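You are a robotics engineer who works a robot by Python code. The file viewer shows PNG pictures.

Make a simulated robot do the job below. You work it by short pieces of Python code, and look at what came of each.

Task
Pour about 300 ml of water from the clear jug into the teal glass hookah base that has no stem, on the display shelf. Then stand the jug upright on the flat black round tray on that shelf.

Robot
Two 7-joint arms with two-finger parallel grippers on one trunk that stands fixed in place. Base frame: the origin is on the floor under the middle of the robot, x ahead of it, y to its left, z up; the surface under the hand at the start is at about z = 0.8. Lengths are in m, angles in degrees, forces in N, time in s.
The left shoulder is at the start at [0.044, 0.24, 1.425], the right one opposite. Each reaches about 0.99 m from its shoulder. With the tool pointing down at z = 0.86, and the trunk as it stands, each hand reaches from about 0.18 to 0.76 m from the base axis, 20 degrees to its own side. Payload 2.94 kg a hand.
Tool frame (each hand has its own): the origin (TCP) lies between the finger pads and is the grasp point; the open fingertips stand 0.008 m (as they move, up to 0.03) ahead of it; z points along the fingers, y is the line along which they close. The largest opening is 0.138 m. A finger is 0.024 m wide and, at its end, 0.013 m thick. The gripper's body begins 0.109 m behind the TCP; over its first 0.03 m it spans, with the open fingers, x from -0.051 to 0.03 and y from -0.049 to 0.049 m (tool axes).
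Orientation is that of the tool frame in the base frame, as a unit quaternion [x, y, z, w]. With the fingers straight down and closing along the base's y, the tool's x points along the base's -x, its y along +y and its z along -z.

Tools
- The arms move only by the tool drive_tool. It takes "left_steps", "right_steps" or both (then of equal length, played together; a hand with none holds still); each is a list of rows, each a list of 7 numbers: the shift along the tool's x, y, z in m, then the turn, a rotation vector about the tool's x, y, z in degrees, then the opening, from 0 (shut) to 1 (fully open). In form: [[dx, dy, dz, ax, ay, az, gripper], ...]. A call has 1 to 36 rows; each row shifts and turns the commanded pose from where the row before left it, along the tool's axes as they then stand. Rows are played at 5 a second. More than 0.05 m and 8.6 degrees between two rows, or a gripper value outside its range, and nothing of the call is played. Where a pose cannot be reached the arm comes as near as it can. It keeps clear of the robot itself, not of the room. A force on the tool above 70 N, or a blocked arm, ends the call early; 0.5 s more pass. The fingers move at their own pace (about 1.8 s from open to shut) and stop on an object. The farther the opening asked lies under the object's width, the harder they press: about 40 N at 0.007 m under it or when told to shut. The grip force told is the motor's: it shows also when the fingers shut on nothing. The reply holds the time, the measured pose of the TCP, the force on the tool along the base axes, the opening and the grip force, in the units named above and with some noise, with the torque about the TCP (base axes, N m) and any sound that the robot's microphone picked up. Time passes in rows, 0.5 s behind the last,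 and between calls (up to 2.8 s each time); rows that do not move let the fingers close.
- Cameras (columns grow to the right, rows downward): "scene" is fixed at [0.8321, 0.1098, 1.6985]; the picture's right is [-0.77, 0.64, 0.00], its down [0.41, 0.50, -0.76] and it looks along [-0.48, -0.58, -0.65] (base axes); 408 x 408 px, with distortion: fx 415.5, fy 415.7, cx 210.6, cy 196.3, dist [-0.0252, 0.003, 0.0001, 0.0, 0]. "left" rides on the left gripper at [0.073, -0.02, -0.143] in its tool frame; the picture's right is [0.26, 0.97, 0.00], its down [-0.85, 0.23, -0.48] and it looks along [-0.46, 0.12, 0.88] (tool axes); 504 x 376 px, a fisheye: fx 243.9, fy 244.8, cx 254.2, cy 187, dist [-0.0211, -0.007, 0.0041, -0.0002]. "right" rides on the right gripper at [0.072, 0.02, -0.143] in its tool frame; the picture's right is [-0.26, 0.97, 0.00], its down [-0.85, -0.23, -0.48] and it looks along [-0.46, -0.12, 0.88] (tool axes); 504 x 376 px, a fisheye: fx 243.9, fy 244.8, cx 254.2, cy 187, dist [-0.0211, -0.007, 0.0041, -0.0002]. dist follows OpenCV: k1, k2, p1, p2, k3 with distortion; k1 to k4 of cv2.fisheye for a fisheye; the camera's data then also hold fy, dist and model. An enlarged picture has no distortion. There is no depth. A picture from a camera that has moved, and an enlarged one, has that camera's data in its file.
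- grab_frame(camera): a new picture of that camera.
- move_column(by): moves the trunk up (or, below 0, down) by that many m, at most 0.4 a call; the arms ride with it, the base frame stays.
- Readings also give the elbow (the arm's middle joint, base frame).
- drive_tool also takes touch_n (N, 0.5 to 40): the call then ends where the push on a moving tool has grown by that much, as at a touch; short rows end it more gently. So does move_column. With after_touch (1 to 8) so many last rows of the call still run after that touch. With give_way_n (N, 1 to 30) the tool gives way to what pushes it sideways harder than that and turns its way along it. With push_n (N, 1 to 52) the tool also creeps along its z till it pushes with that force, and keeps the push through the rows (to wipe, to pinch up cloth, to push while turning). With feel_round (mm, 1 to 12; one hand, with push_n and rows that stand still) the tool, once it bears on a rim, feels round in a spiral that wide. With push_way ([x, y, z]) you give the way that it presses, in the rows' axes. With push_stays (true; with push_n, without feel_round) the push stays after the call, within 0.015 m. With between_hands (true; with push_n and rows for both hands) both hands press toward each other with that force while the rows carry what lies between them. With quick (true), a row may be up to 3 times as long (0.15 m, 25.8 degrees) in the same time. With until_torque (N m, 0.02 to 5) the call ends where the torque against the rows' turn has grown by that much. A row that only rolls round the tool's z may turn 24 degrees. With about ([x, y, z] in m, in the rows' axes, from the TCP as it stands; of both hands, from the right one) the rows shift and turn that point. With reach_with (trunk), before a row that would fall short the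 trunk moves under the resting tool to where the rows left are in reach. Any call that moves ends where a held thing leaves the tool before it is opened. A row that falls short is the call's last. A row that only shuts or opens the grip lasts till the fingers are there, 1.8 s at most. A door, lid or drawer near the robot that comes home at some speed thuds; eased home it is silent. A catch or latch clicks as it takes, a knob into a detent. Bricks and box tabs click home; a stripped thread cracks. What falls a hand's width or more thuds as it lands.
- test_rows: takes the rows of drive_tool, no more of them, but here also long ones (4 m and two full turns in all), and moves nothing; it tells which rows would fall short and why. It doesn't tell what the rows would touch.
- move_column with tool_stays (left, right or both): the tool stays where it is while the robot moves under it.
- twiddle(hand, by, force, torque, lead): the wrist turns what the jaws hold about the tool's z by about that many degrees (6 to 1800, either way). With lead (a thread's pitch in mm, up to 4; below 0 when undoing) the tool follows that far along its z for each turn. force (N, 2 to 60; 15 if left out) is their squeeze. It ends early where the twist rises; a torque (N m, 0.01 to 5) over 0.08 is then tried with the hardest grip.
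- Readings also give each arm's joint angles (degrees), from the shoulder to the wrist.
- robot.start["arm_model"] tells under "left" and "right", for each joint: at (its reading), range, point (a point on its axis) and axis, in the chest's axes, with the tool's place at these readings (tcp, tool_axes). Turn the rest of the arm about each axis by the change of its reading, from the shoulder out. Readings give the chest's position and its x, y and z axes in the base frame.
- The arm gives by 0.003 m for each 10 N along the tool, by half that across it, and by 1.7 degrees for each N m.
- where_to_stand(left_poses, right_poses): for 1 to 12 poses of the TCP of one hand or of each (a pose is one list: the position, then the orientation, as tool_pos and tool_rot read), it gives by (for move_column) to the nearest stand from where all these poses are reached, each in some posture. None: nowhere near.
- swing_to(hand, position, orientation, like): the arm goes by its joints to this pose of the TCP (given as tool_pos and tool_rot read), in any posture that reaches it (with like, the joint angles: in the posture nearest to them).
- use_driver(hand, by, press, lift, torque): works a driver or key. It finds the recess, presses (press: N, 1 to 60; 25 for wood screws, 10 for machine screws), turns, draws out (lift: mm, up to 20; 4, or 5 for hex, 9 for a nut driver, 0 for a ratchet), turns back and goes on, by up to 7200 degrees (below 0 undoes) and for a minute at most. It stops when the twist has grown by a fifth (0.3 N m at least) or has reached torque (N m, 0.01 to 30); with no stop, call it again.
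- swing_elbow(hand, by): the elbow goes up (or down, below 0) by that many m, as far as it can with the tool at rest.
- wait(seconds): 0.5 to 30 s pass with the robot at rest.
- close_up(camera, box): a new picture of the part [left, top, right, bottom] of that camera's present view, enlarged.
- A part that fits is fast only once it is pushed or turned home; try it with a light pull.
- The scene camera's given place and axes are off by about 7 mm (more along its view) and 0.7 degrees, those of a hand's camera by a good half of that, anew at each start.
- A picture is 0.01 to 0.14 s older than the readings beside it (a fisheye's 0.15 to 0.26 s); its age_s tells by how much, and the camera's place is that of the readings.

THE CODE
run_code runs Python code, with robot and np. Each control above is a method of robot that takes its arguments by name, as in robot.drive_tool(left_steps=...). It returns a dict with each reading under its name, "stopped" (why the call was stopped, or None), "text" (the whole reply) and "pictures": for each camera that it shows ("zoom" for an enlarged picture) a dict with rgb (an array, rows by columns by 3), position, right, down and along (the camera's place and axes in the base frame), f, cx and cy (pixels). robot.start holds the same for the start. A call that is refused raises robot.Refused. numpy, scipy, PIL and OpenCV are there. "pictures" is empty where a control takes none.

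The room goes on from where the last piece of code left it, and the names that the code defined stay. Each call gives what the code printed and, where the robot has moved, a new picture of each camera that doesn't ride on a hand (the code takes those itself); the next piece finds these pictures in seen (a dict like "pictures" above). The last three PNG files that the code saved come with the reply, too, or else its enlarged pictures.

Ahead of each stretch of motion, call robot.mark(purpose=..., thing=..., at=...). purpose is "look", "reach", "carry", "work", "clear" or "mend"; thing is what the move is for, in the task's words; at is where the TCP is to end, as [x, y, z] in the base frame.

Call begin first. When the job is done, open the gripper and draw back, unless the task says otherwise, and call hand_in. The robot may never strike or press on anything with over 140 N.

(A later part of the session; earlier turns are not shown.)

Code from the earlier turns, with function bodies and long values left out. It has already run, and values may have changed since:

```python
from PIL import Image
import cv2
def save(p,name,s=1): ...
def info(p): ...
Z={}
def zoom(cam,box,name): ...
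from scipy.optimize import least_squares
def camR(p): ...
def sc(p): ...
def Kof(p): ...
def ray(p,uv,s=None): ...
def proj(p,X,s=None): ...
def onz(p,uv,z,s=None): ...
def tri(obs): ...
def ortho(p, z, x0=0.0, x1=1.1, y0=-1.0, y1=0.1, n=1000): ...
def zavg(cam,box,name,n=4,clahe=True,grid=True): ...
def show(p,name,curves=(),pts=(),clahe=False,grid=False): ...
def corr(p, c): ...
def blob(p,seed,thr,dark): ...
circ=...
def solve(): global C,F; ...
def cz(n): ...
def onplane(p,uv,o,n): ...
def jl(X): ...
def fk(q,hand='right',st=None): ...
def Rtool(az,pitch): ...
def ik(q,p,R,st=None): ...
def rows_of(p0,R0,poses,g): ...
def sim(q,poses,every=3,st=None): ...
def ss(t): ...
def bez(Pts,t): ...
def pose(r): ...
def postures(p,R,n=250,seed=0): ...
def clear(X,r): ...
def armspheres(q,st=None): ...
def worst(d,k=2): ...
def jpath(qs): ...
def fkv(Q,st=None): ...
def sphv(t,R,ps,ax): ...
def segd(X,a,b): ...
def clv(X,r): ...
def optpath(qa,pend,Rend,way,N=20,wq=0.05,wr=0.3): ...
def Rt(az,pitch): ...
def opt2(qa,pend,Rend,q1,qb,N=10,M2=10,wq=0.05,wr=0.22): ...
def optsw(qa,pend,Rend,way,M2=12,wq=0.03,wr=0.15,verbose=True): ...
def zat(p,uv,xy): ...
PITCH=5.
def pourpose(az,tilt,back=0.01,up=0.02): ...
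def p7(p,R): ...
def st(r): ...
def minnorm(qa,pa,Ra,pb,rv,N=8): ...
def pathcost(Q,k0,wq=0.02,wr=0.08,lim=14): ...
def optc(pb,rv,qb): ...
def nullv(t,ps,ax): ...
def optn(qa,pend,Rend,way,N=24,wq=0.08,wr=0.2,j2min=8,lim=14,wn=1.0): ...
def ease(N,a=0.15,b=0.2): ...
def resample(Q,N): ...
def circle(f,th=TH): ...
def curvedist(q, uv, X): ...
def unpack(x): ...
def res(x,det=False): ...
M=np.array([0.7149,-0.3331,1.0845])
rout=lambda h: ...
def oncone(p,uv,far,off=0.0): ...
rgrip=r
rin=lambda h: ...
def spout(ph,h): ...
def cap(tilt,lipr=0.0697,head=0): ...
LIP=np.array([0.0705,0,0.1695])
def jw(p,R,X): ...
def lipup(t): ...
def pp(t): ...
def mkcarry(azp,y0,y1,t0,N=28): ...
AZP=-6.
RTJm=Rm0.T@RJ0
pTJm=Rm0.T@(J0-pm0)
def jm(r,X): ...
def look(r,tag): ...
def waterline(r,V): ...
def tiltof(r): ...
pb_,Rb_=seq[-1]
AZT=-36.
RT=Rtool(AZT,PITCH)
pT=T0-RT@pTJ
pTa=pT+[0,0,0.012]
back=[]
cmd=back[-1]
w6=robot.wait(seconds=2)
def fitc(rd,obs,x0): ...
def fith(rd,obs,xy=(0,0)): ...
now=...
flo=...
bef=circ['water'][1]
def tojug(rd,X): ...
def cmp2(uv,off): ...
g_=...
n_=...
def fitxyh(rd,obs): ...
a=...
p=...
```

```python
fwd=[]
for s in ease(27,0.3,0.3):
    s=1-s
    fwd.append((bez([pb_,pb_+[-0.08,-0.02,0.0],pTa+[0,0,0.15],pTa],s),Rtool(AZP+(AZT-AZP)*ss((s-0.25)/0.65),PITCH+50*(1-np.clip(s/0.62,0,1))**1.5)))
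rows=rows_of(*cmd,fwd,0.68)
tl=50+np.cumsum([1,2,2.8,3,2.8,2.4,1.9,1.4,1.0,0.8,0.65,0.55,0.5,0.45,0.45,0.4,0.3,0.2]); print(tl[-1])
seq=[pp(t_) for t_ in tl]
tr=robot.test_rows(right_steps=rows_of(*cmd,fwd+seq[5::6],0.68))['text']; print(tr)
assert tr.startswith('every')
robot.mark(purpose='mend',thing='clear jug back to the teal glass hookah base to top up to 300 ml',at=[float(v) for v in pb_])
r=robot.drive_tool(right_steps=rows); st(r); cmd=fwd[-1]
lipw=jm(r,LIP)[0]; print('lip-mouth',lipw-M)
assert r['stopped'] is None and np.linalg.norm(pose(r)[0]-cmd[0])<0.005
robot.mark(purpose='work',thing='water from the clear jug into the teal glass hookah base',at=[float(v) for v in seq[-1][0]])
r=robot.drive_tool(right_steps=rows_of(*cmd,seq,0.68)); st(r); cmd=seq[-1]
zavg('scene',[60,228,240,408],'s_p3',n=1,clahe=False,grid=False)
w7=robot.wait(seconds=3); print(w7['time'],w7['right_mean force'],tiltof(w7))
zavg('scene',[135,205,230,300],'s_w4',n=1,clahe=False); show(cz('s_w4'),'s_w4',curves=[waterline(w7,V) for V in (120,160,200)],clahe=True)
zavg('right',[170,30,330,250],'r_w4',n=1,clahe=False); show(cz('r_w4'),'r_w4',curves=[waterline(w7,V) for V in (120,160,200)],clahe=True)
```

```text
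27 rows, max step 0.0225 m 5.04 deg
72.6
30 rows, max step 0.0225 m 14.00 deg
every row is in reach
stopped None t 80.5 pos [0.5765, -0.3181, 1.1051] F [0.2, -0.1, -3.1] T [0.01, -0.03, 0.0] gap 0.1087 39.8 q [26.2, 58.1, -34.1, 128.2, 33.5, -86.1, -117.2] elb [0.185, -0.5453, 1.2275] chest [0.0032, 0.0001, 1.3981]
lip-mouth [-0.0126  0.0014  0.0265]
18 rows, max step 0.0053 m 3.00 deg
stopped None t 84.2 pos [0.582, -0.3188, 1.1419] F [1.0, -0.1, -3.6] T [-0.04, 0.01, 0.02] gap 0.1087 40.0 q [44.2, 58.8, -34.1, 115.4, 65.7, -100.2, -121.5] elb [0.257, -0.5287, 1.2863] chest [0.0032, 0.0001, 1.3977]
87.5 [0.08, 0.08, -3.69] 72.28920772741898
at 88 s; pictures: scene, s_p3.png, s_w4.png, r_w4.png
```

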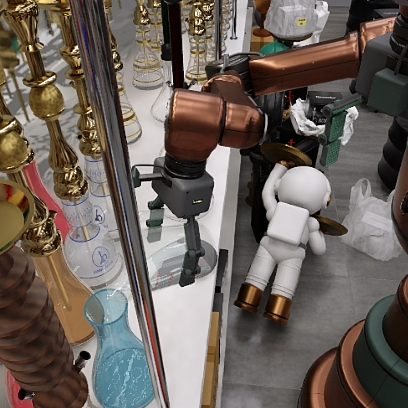

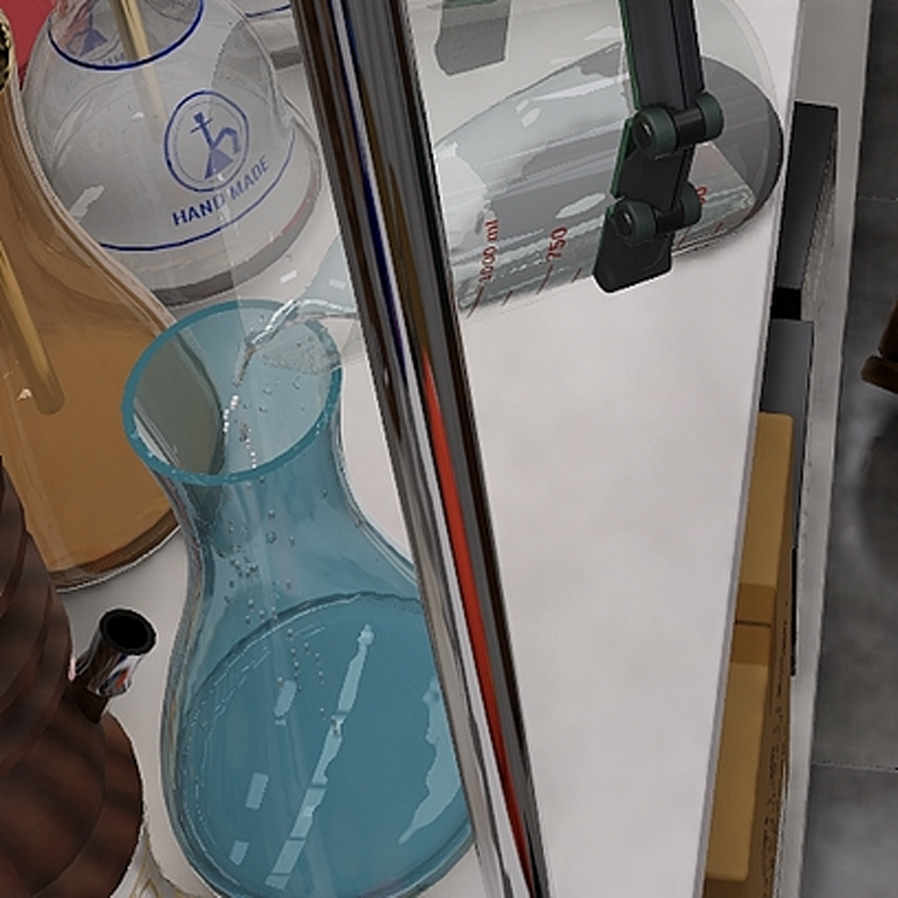

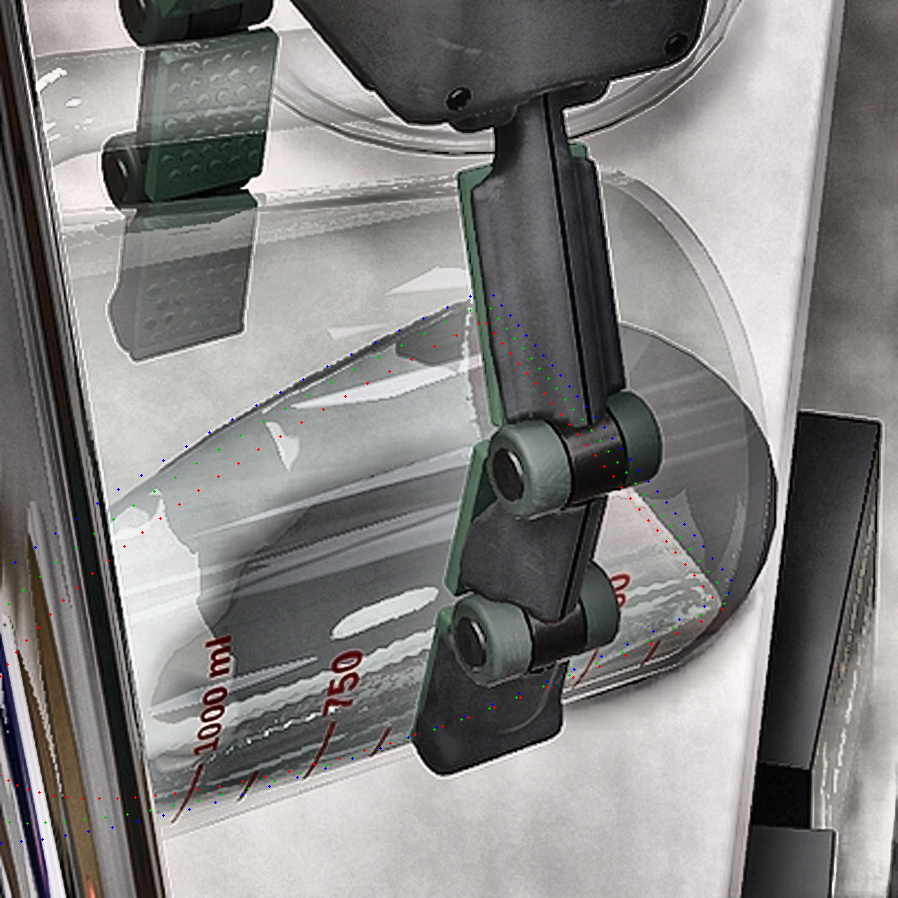

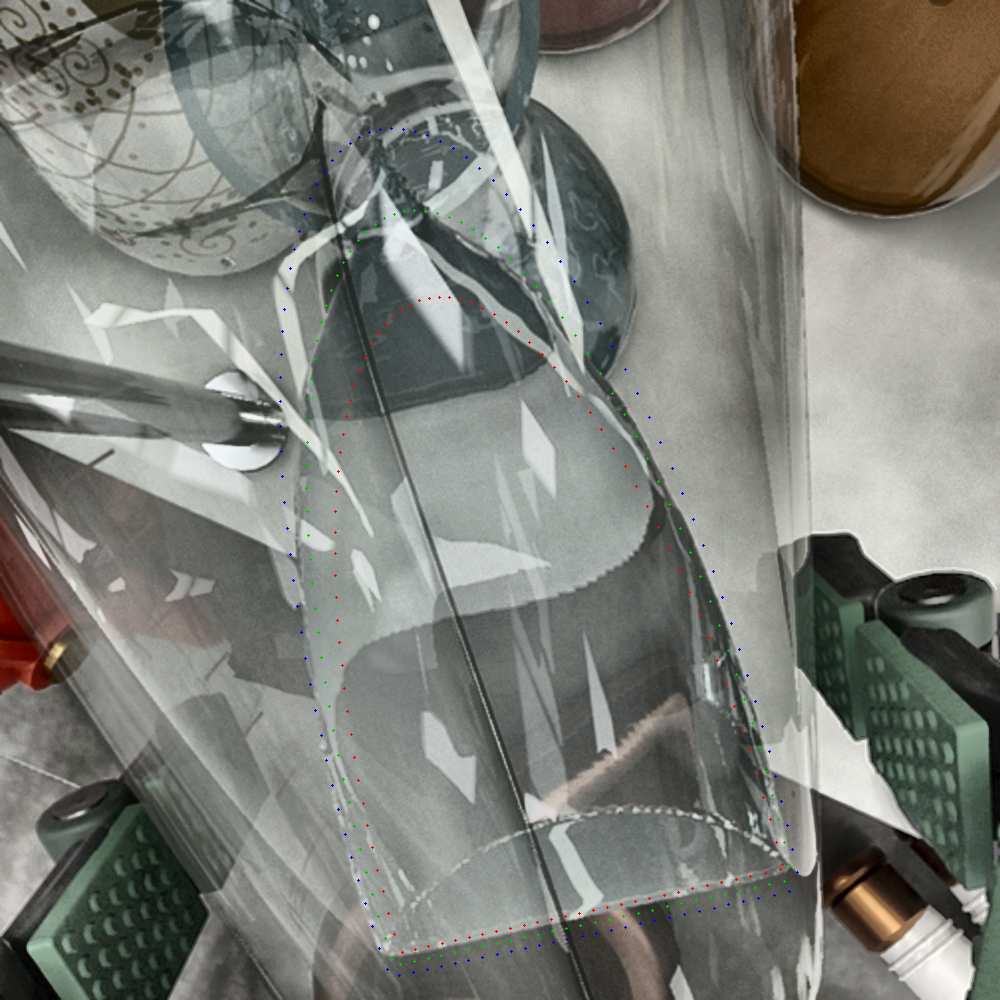

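```python
w8=robot.wait(seconds=4); print(w8['time'],w8['right_mean force'],tiltof(w8))
zavg('scene',[135,205,230,300],'s_w5',n=1,clahe=False); show(cz('s_w5'),'s_w5',curves=[waterline(w8,V) for V in (120,160,200)],clahe=True)
zavg('right',[170,30,330,250],'r_w5',n=1,clahe=False); show(cz('r_w5'),'r_w5',curves=[waterline(w8,V) for V in (120,160,200)],clahe=True)
```

```text
94.9 [0.01, -0.08, -3.4] 72.28920772741898
at 96 s; pictures: scene, s_w5.png, r_w5.png
```

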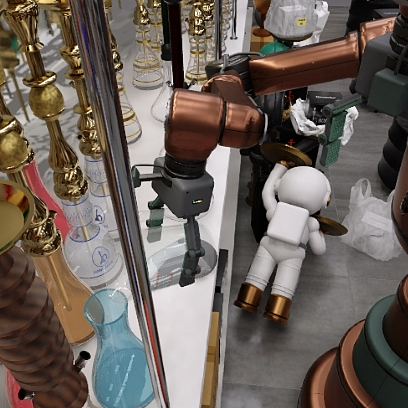

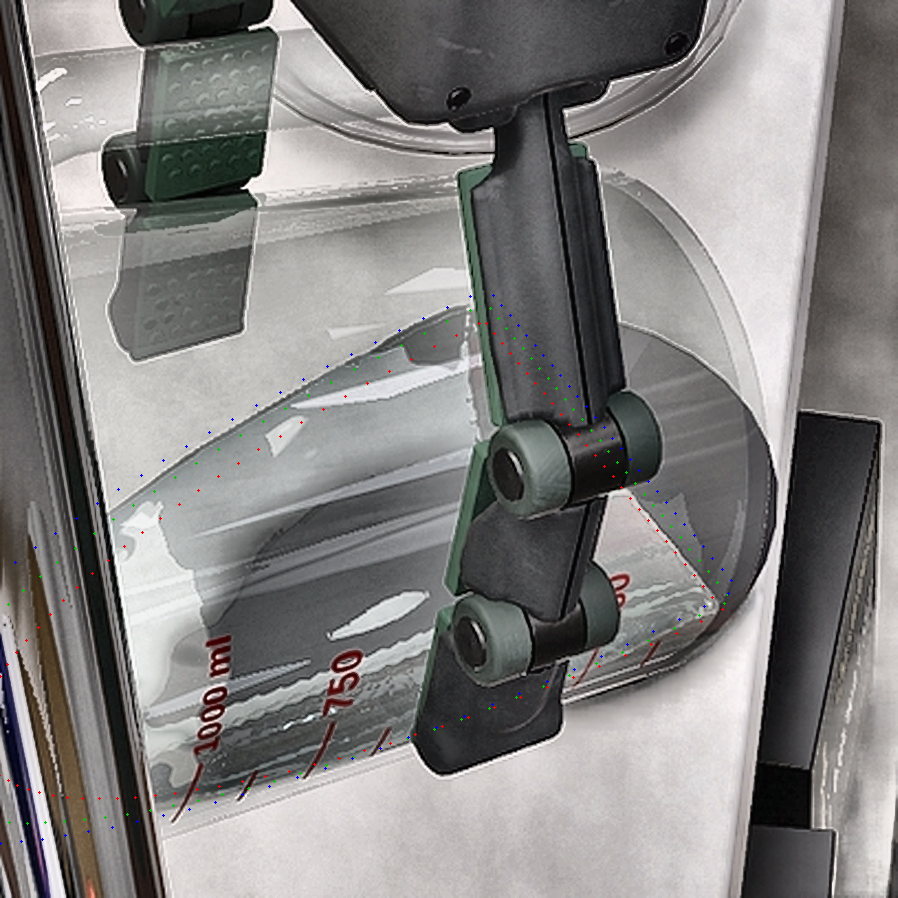

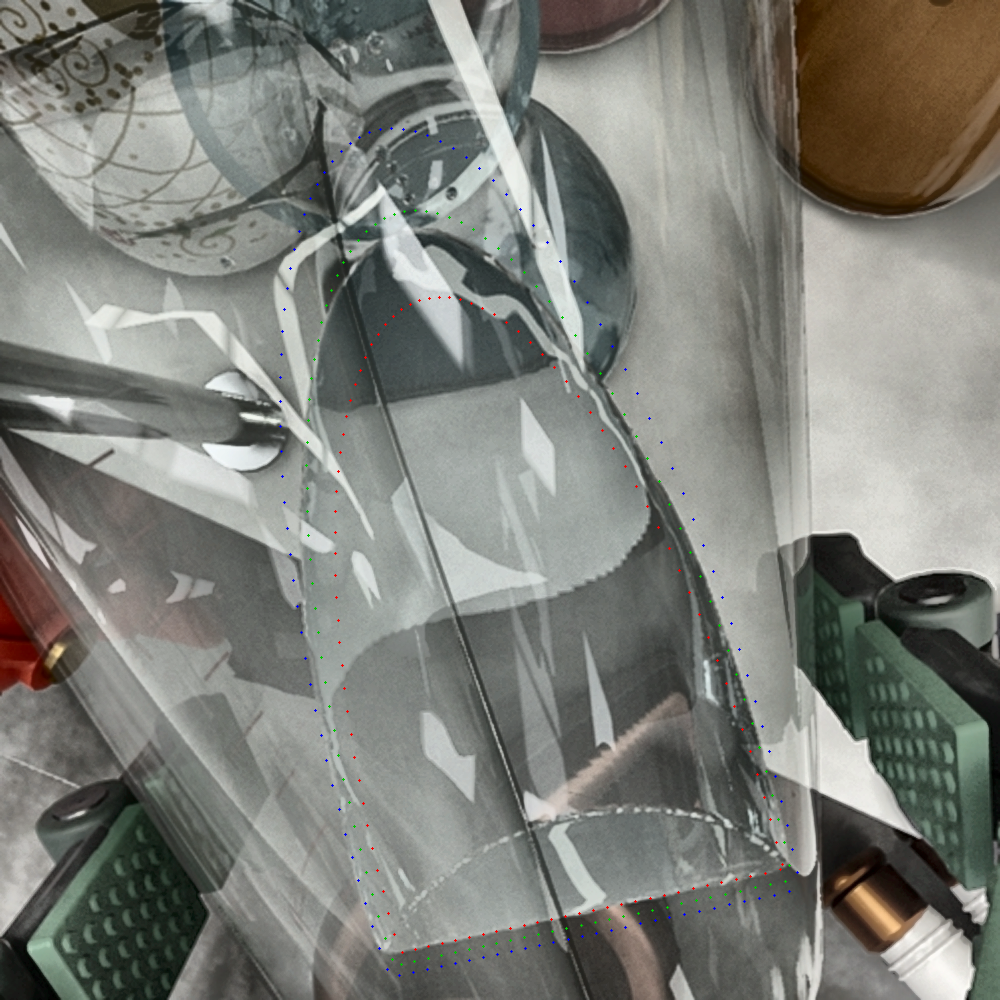

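```python
seq=[pp(t_) for t_ in 72.6-(72.6-50)*ease(8,0.3,0.3)]
robot.mark(purpose='work',thing='clear jug',at=[float(v) for v in pb_])
r=robot.drive_tool(right_steps=rows_of(*cmd,seq,0.68)); st(r); cmd=seq[-1]
robot.mark(purpose='carry',thing='clear jug to the flat black round tray',at=[float(v) for v in pT])
r=robot.drive_tool(right_steps=rows_of(*cmd,back,0.68)); st(r); cmd=back[-1]
assert r['stopped'] is None
down=[(pTa-[0,0,d],RT) for d in np.cumsum([0.002,0.002,0.002,0.0015]+[0.001]*8)]
r=robot.drive_tool(right_steps=rows_of(*cmd,down,0.68),touch_n=2.5); st(r); print(r['text'][:200])
print('jug bottom',jm(r,[0,0,0]),'tilt',tiltof(r)); rdown=r
zavg('scene',[163,222,221,280],'s_lv2',n=3)
zavg('right',[185,160,340,300],'r_lv2',n=3)
```

```text
8 rows, max step 0.0076 m 3.99 deg
stopped None t 97.5 pos [0.5753, -0.3181, 1.1061] F [-0.4, -1.3, -3.8] T [0.01, 0.01, 0.0] gap 0.1087 39.8 q [28.4, 61.6, -37.8, 128.7, 34.7, -83.5, -114.4] elb [0.1887, -0.5542, 1.246] chest [0.0031, 0.0001, 1.3977]
30 rows, max step 0.0210 m 4.65 deg
stopped None t 103.8 pos [0.3948, -0.5204, 0.8828] F [-0.3, 0.1, -3.7] T [-0.01, 0.01, 0.02] gap 0.1087 39.8 q [-21.8, 33.5, -22.4, 83.5, -88.4, -54.3, -45.6] elb [-0.0963, -0.4378, 1.0942] chest [0.0023, -0.0004, 1.398]
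12 rows, max step 0.0020 m 0.00 deg
stopped stopped in row 8 (right hand): the force on the tool changed by as much as was asked; the commanded pose now lies on the row's line, as far along as the tool got t 106.0 pos [0.3946, -0.5206, 0.8734] F [0.6, 0.1, -0.9] T [-0.02, 0.02, 0.01] gap 0.1087 40.0 q [-21.1, 33.2, -22.9, 81.6, -89.2, -54.6, -44.1] elb [-0.0917, -0.436, 1.0933] chest [0.0023, -0.0003, 1.398]
time: 106.0
left_tool_pos: [0.4264, -0.0697, 1.3721]
left_tool_rot: [0.0, 1.0, 0.0, 0.0]
left_ft_force: [0.0, 0.1, 0.2]
left_ft_torque: [0.02, 0.0, -0.03]
left_finger_gap: 0.138
left_grip_force: 0.0
l
jug bottom [[ 0.3994 -0.5246  0.8047]] tilt 0.1520166890033971
at 106 s; pictures: scene, s_lv2.png, r_lv2.png
```

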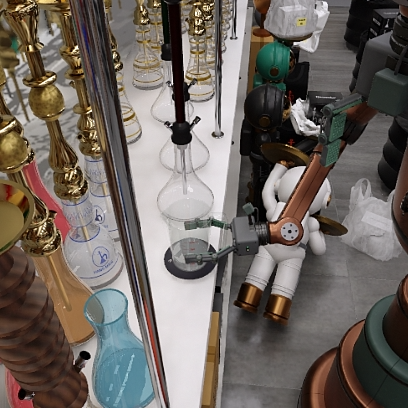

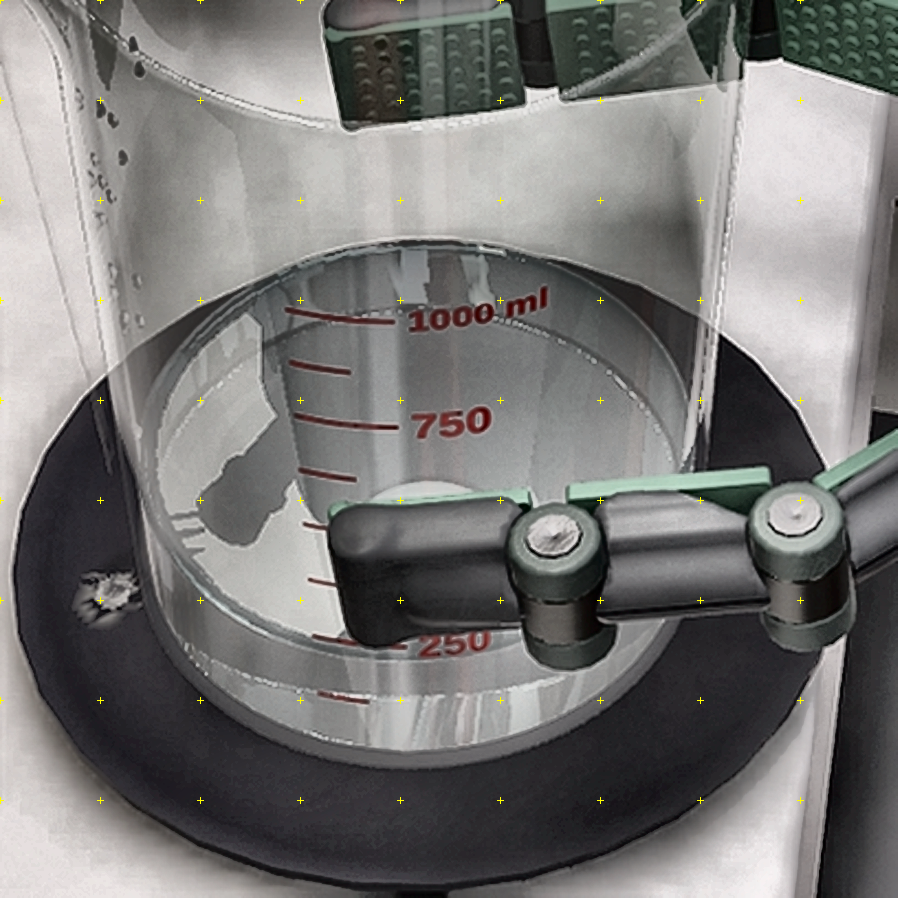

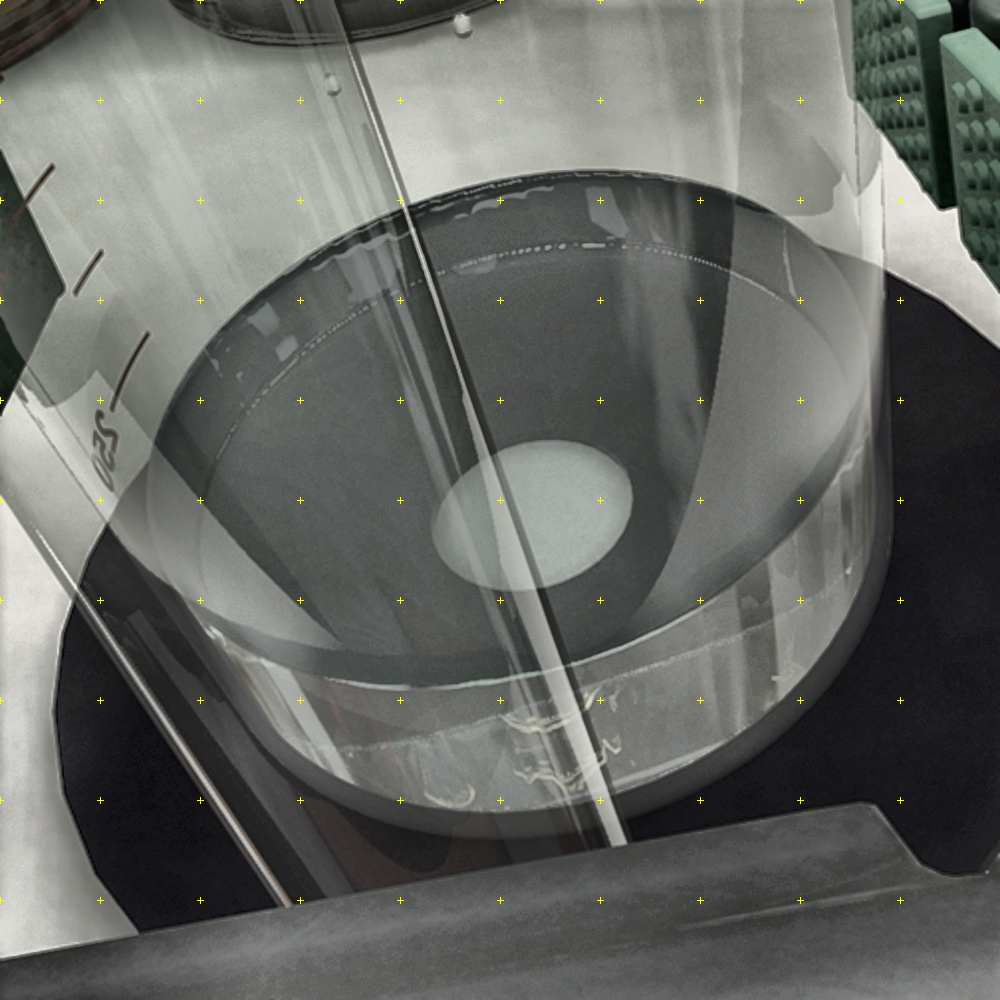

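```python
now2={'s_lv2':[(146,450),(168,370),(225,307),(310,259),(420,239),(510,248),(600,286),(670,355),(693,425),(165,535),(230,610),(300,645)],
'r_lv2':[(147,490),(165,420),(215,345),(300,270),(420,205),(520,177),(620,169),(720,187),(800,235),(852,300),(868,380),(835,480),(780,545),(700,605),(600,655),(500,682),(400,686),(300,668),(210,622),(165,565)]}
a=fitc(rdown,now2,[0,0,0.035,0.0495]); print(a,'poured',(0.0681-a[0][2])*250/0.0315)
for n in now2: print(n,fith(rdown,{n:now2[n]}))
print(fitxyh(rdown,{'r_lv2':now2['r_lv2']}))
zavg('scene',[90,240,230,408],'s_shelf',n=2,clahe=True,grid=False)
zavg('left',[80,60,220,200],'l_shelf',n=2,clahe=True,grid=False)
zavg('right',[30,40,190,220],'r_shelf',n=2,clahe=False,grid=True)
```

```text
(array([0.0006, 0.0006, 0.0319, 0.0487]), 0.00054) poured 287.57759443551083
s_lv2 (array([0.03  , 0.0491]), 0.0003)
r_lv2 (array([0.0327, 0.0486]), 0.0004)
(array([0.0021, 0.0005, 0.0309]), 0.00037)
at 106 s; pictures: s_shelf.png, l_shelf.png, r_shelf.png
```

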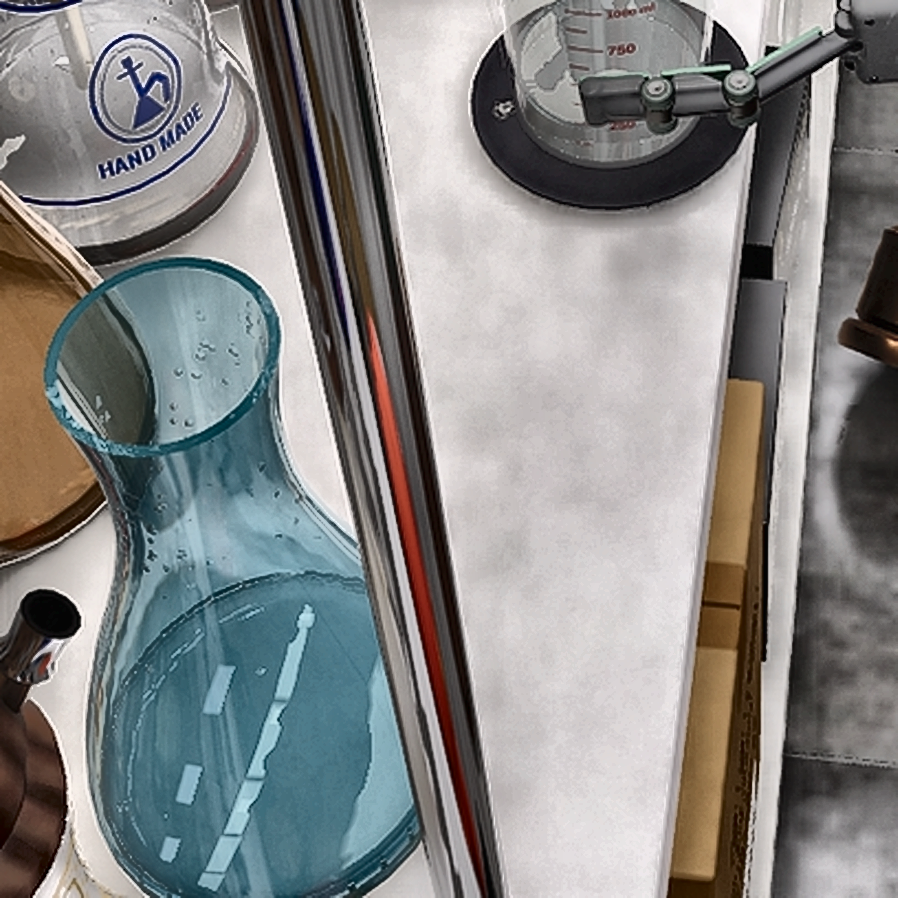

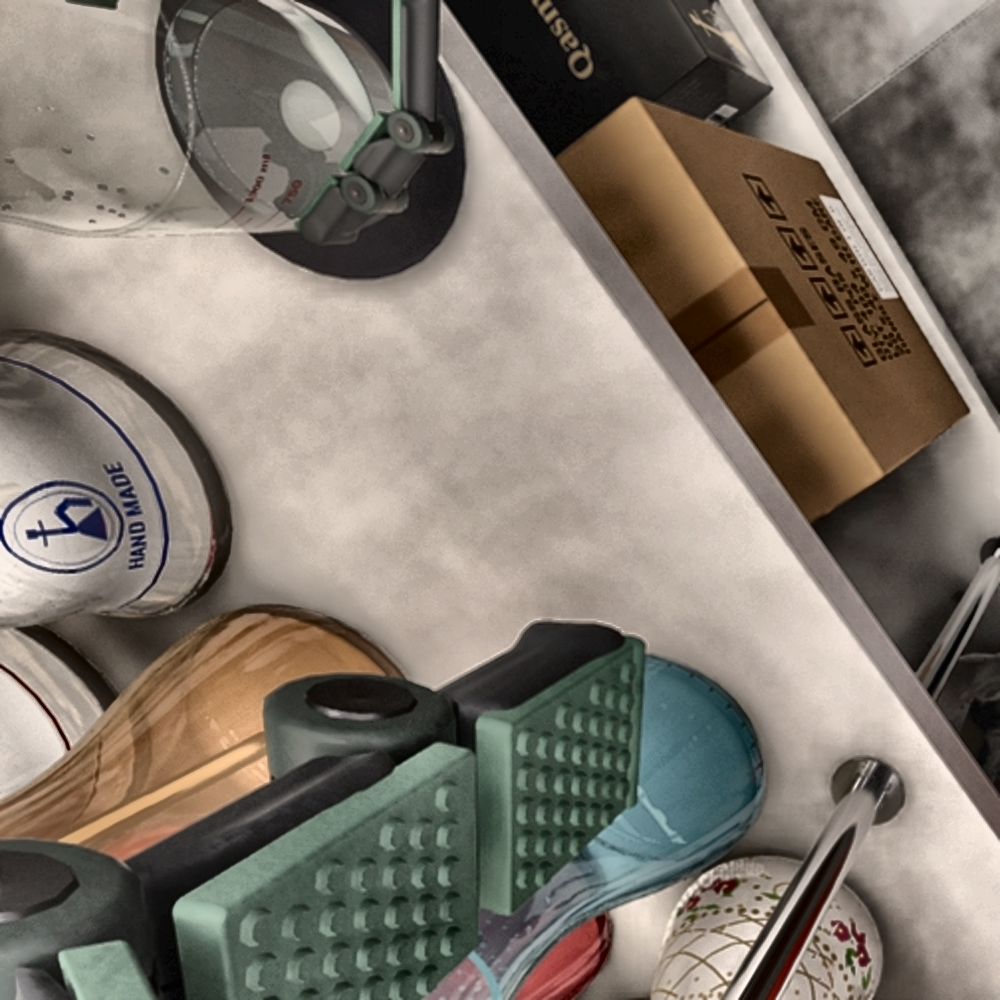

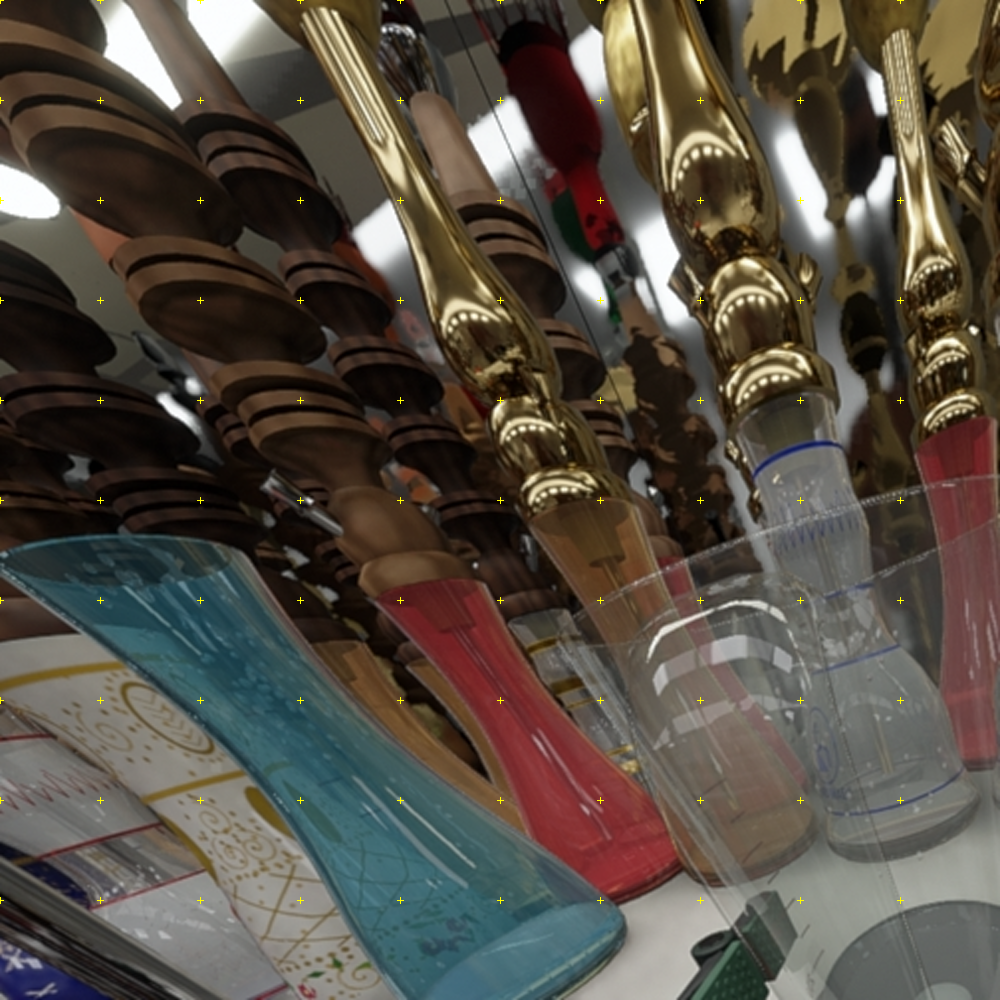

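```python
pc=pTa-[0,0,0.010]; uT=np.array([np.cos(np.radians(AZT)),np.sin(np.radians(AZT)),0])
pout=pc-0.17*uT+[0,0,0.05]
out=[(pc,RT)]*2+[(bez([pc,pc-0.09*uT+[0,0,0.005],pout],s),RT) for s in ease(10,0.4,0.3)]
rows=rows_of(pc,RT,out,1.0)
tr=robot.test_rows(right_steps=rows)['text']; print(tr); assert tr.startswith('every')
q=np.array(rdown['right_joint angles'])
for p,R in out: q=ik(q,p,R)
print(fk(q)[2][[3,5]])
robot.mark(purpose='clear',thing='clear jug',at=[float(v) for v in pout])
r=robot.drive_tool(right_steps=rows); st(r); print([l for l in r['text'].split('\n') if 'sound' in l])
zavg('scene',[145,185,265,305],'s_end',n=2,clahe=False,grid=False)
p=robot.grab_frame(camera='right')['pictures']['right']; show(p,'r_end')
```

```text
12 rows, max step 0.0275 m 0.00 deg
every row is in reach
[[-0.2051 -0.4048  1.1358]
 [ 0.0513 -0.2705  0.9439]]
stopped None t 109.3 pos [0.2563, -0.4182, 0.9232] F [-0.2, -0.2, 0.4] T [0.02, 0.02, 0.0] gap 0.1381 0.0 q [-39.8, 30.2, -28.5, 100.8, -97.2, -64.3, -49.5] elb [-0.2048, -0.4059, 1.1395] chest [0.0021, 0.0, 1.398]
[]
at 109 s; pictures: scene, s_end.png, r_end.png
```

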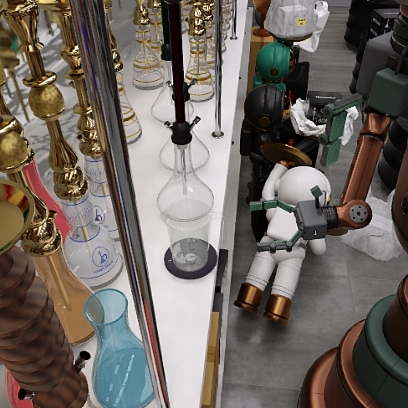

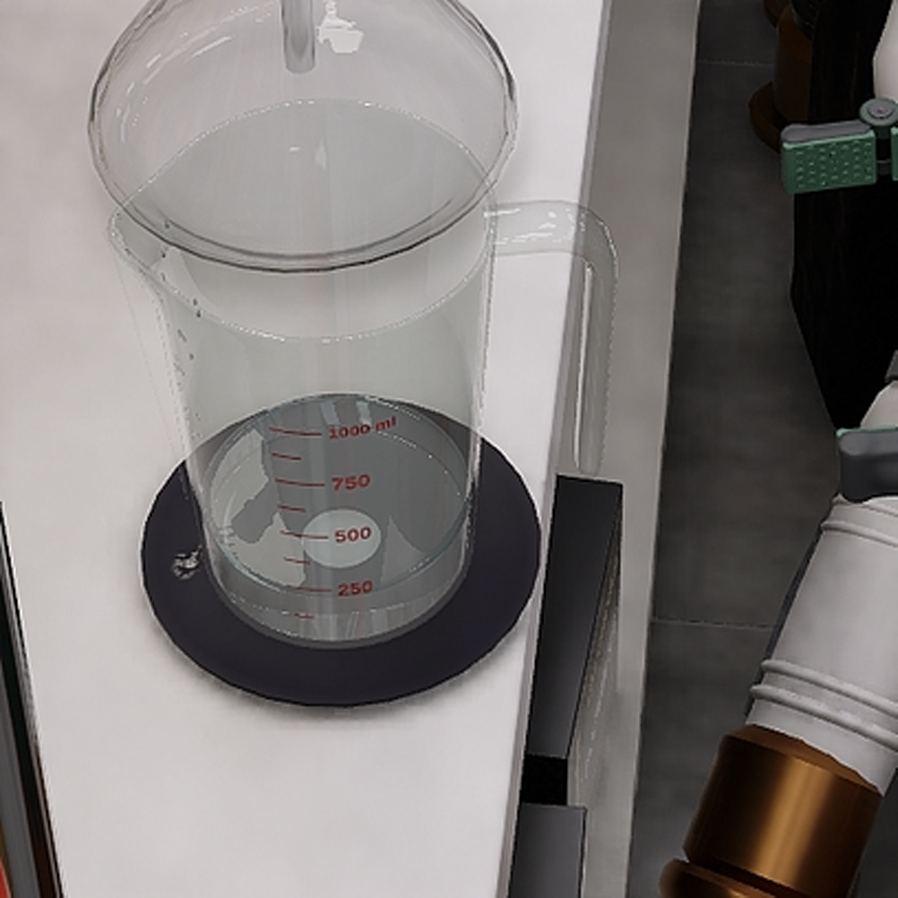

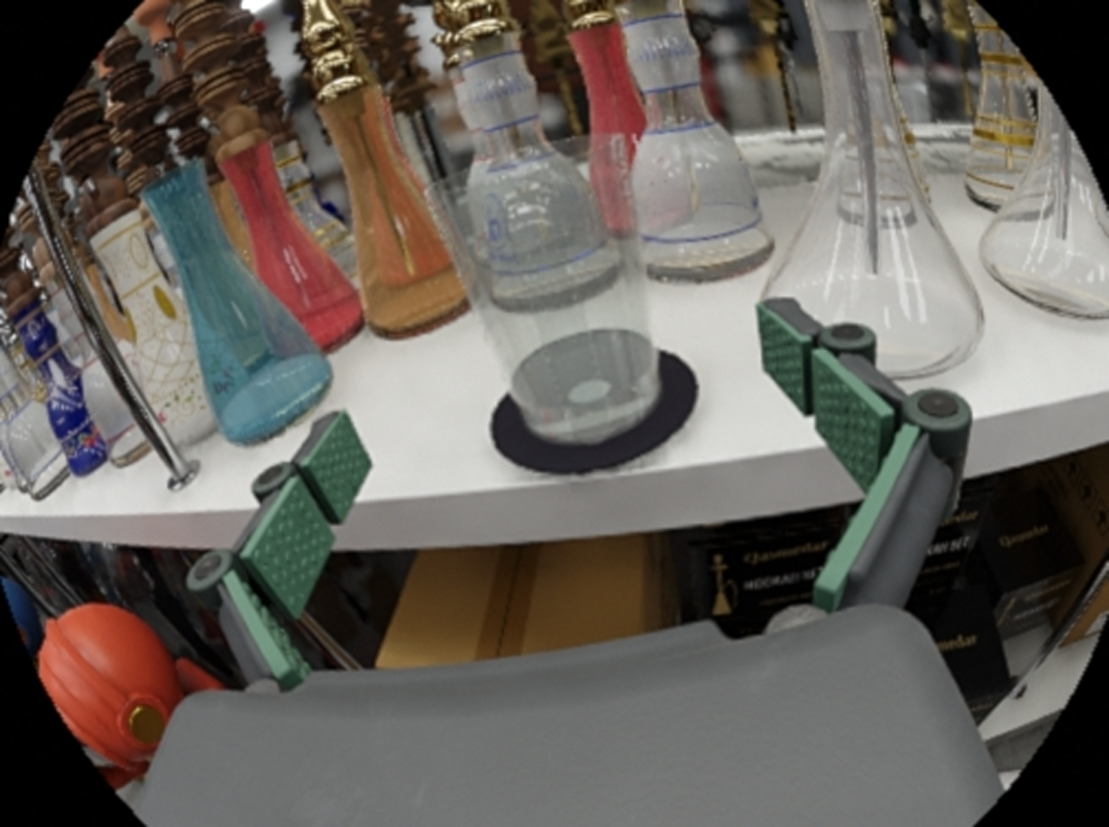

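Request:
hand_in()

```text
Handed in.
```

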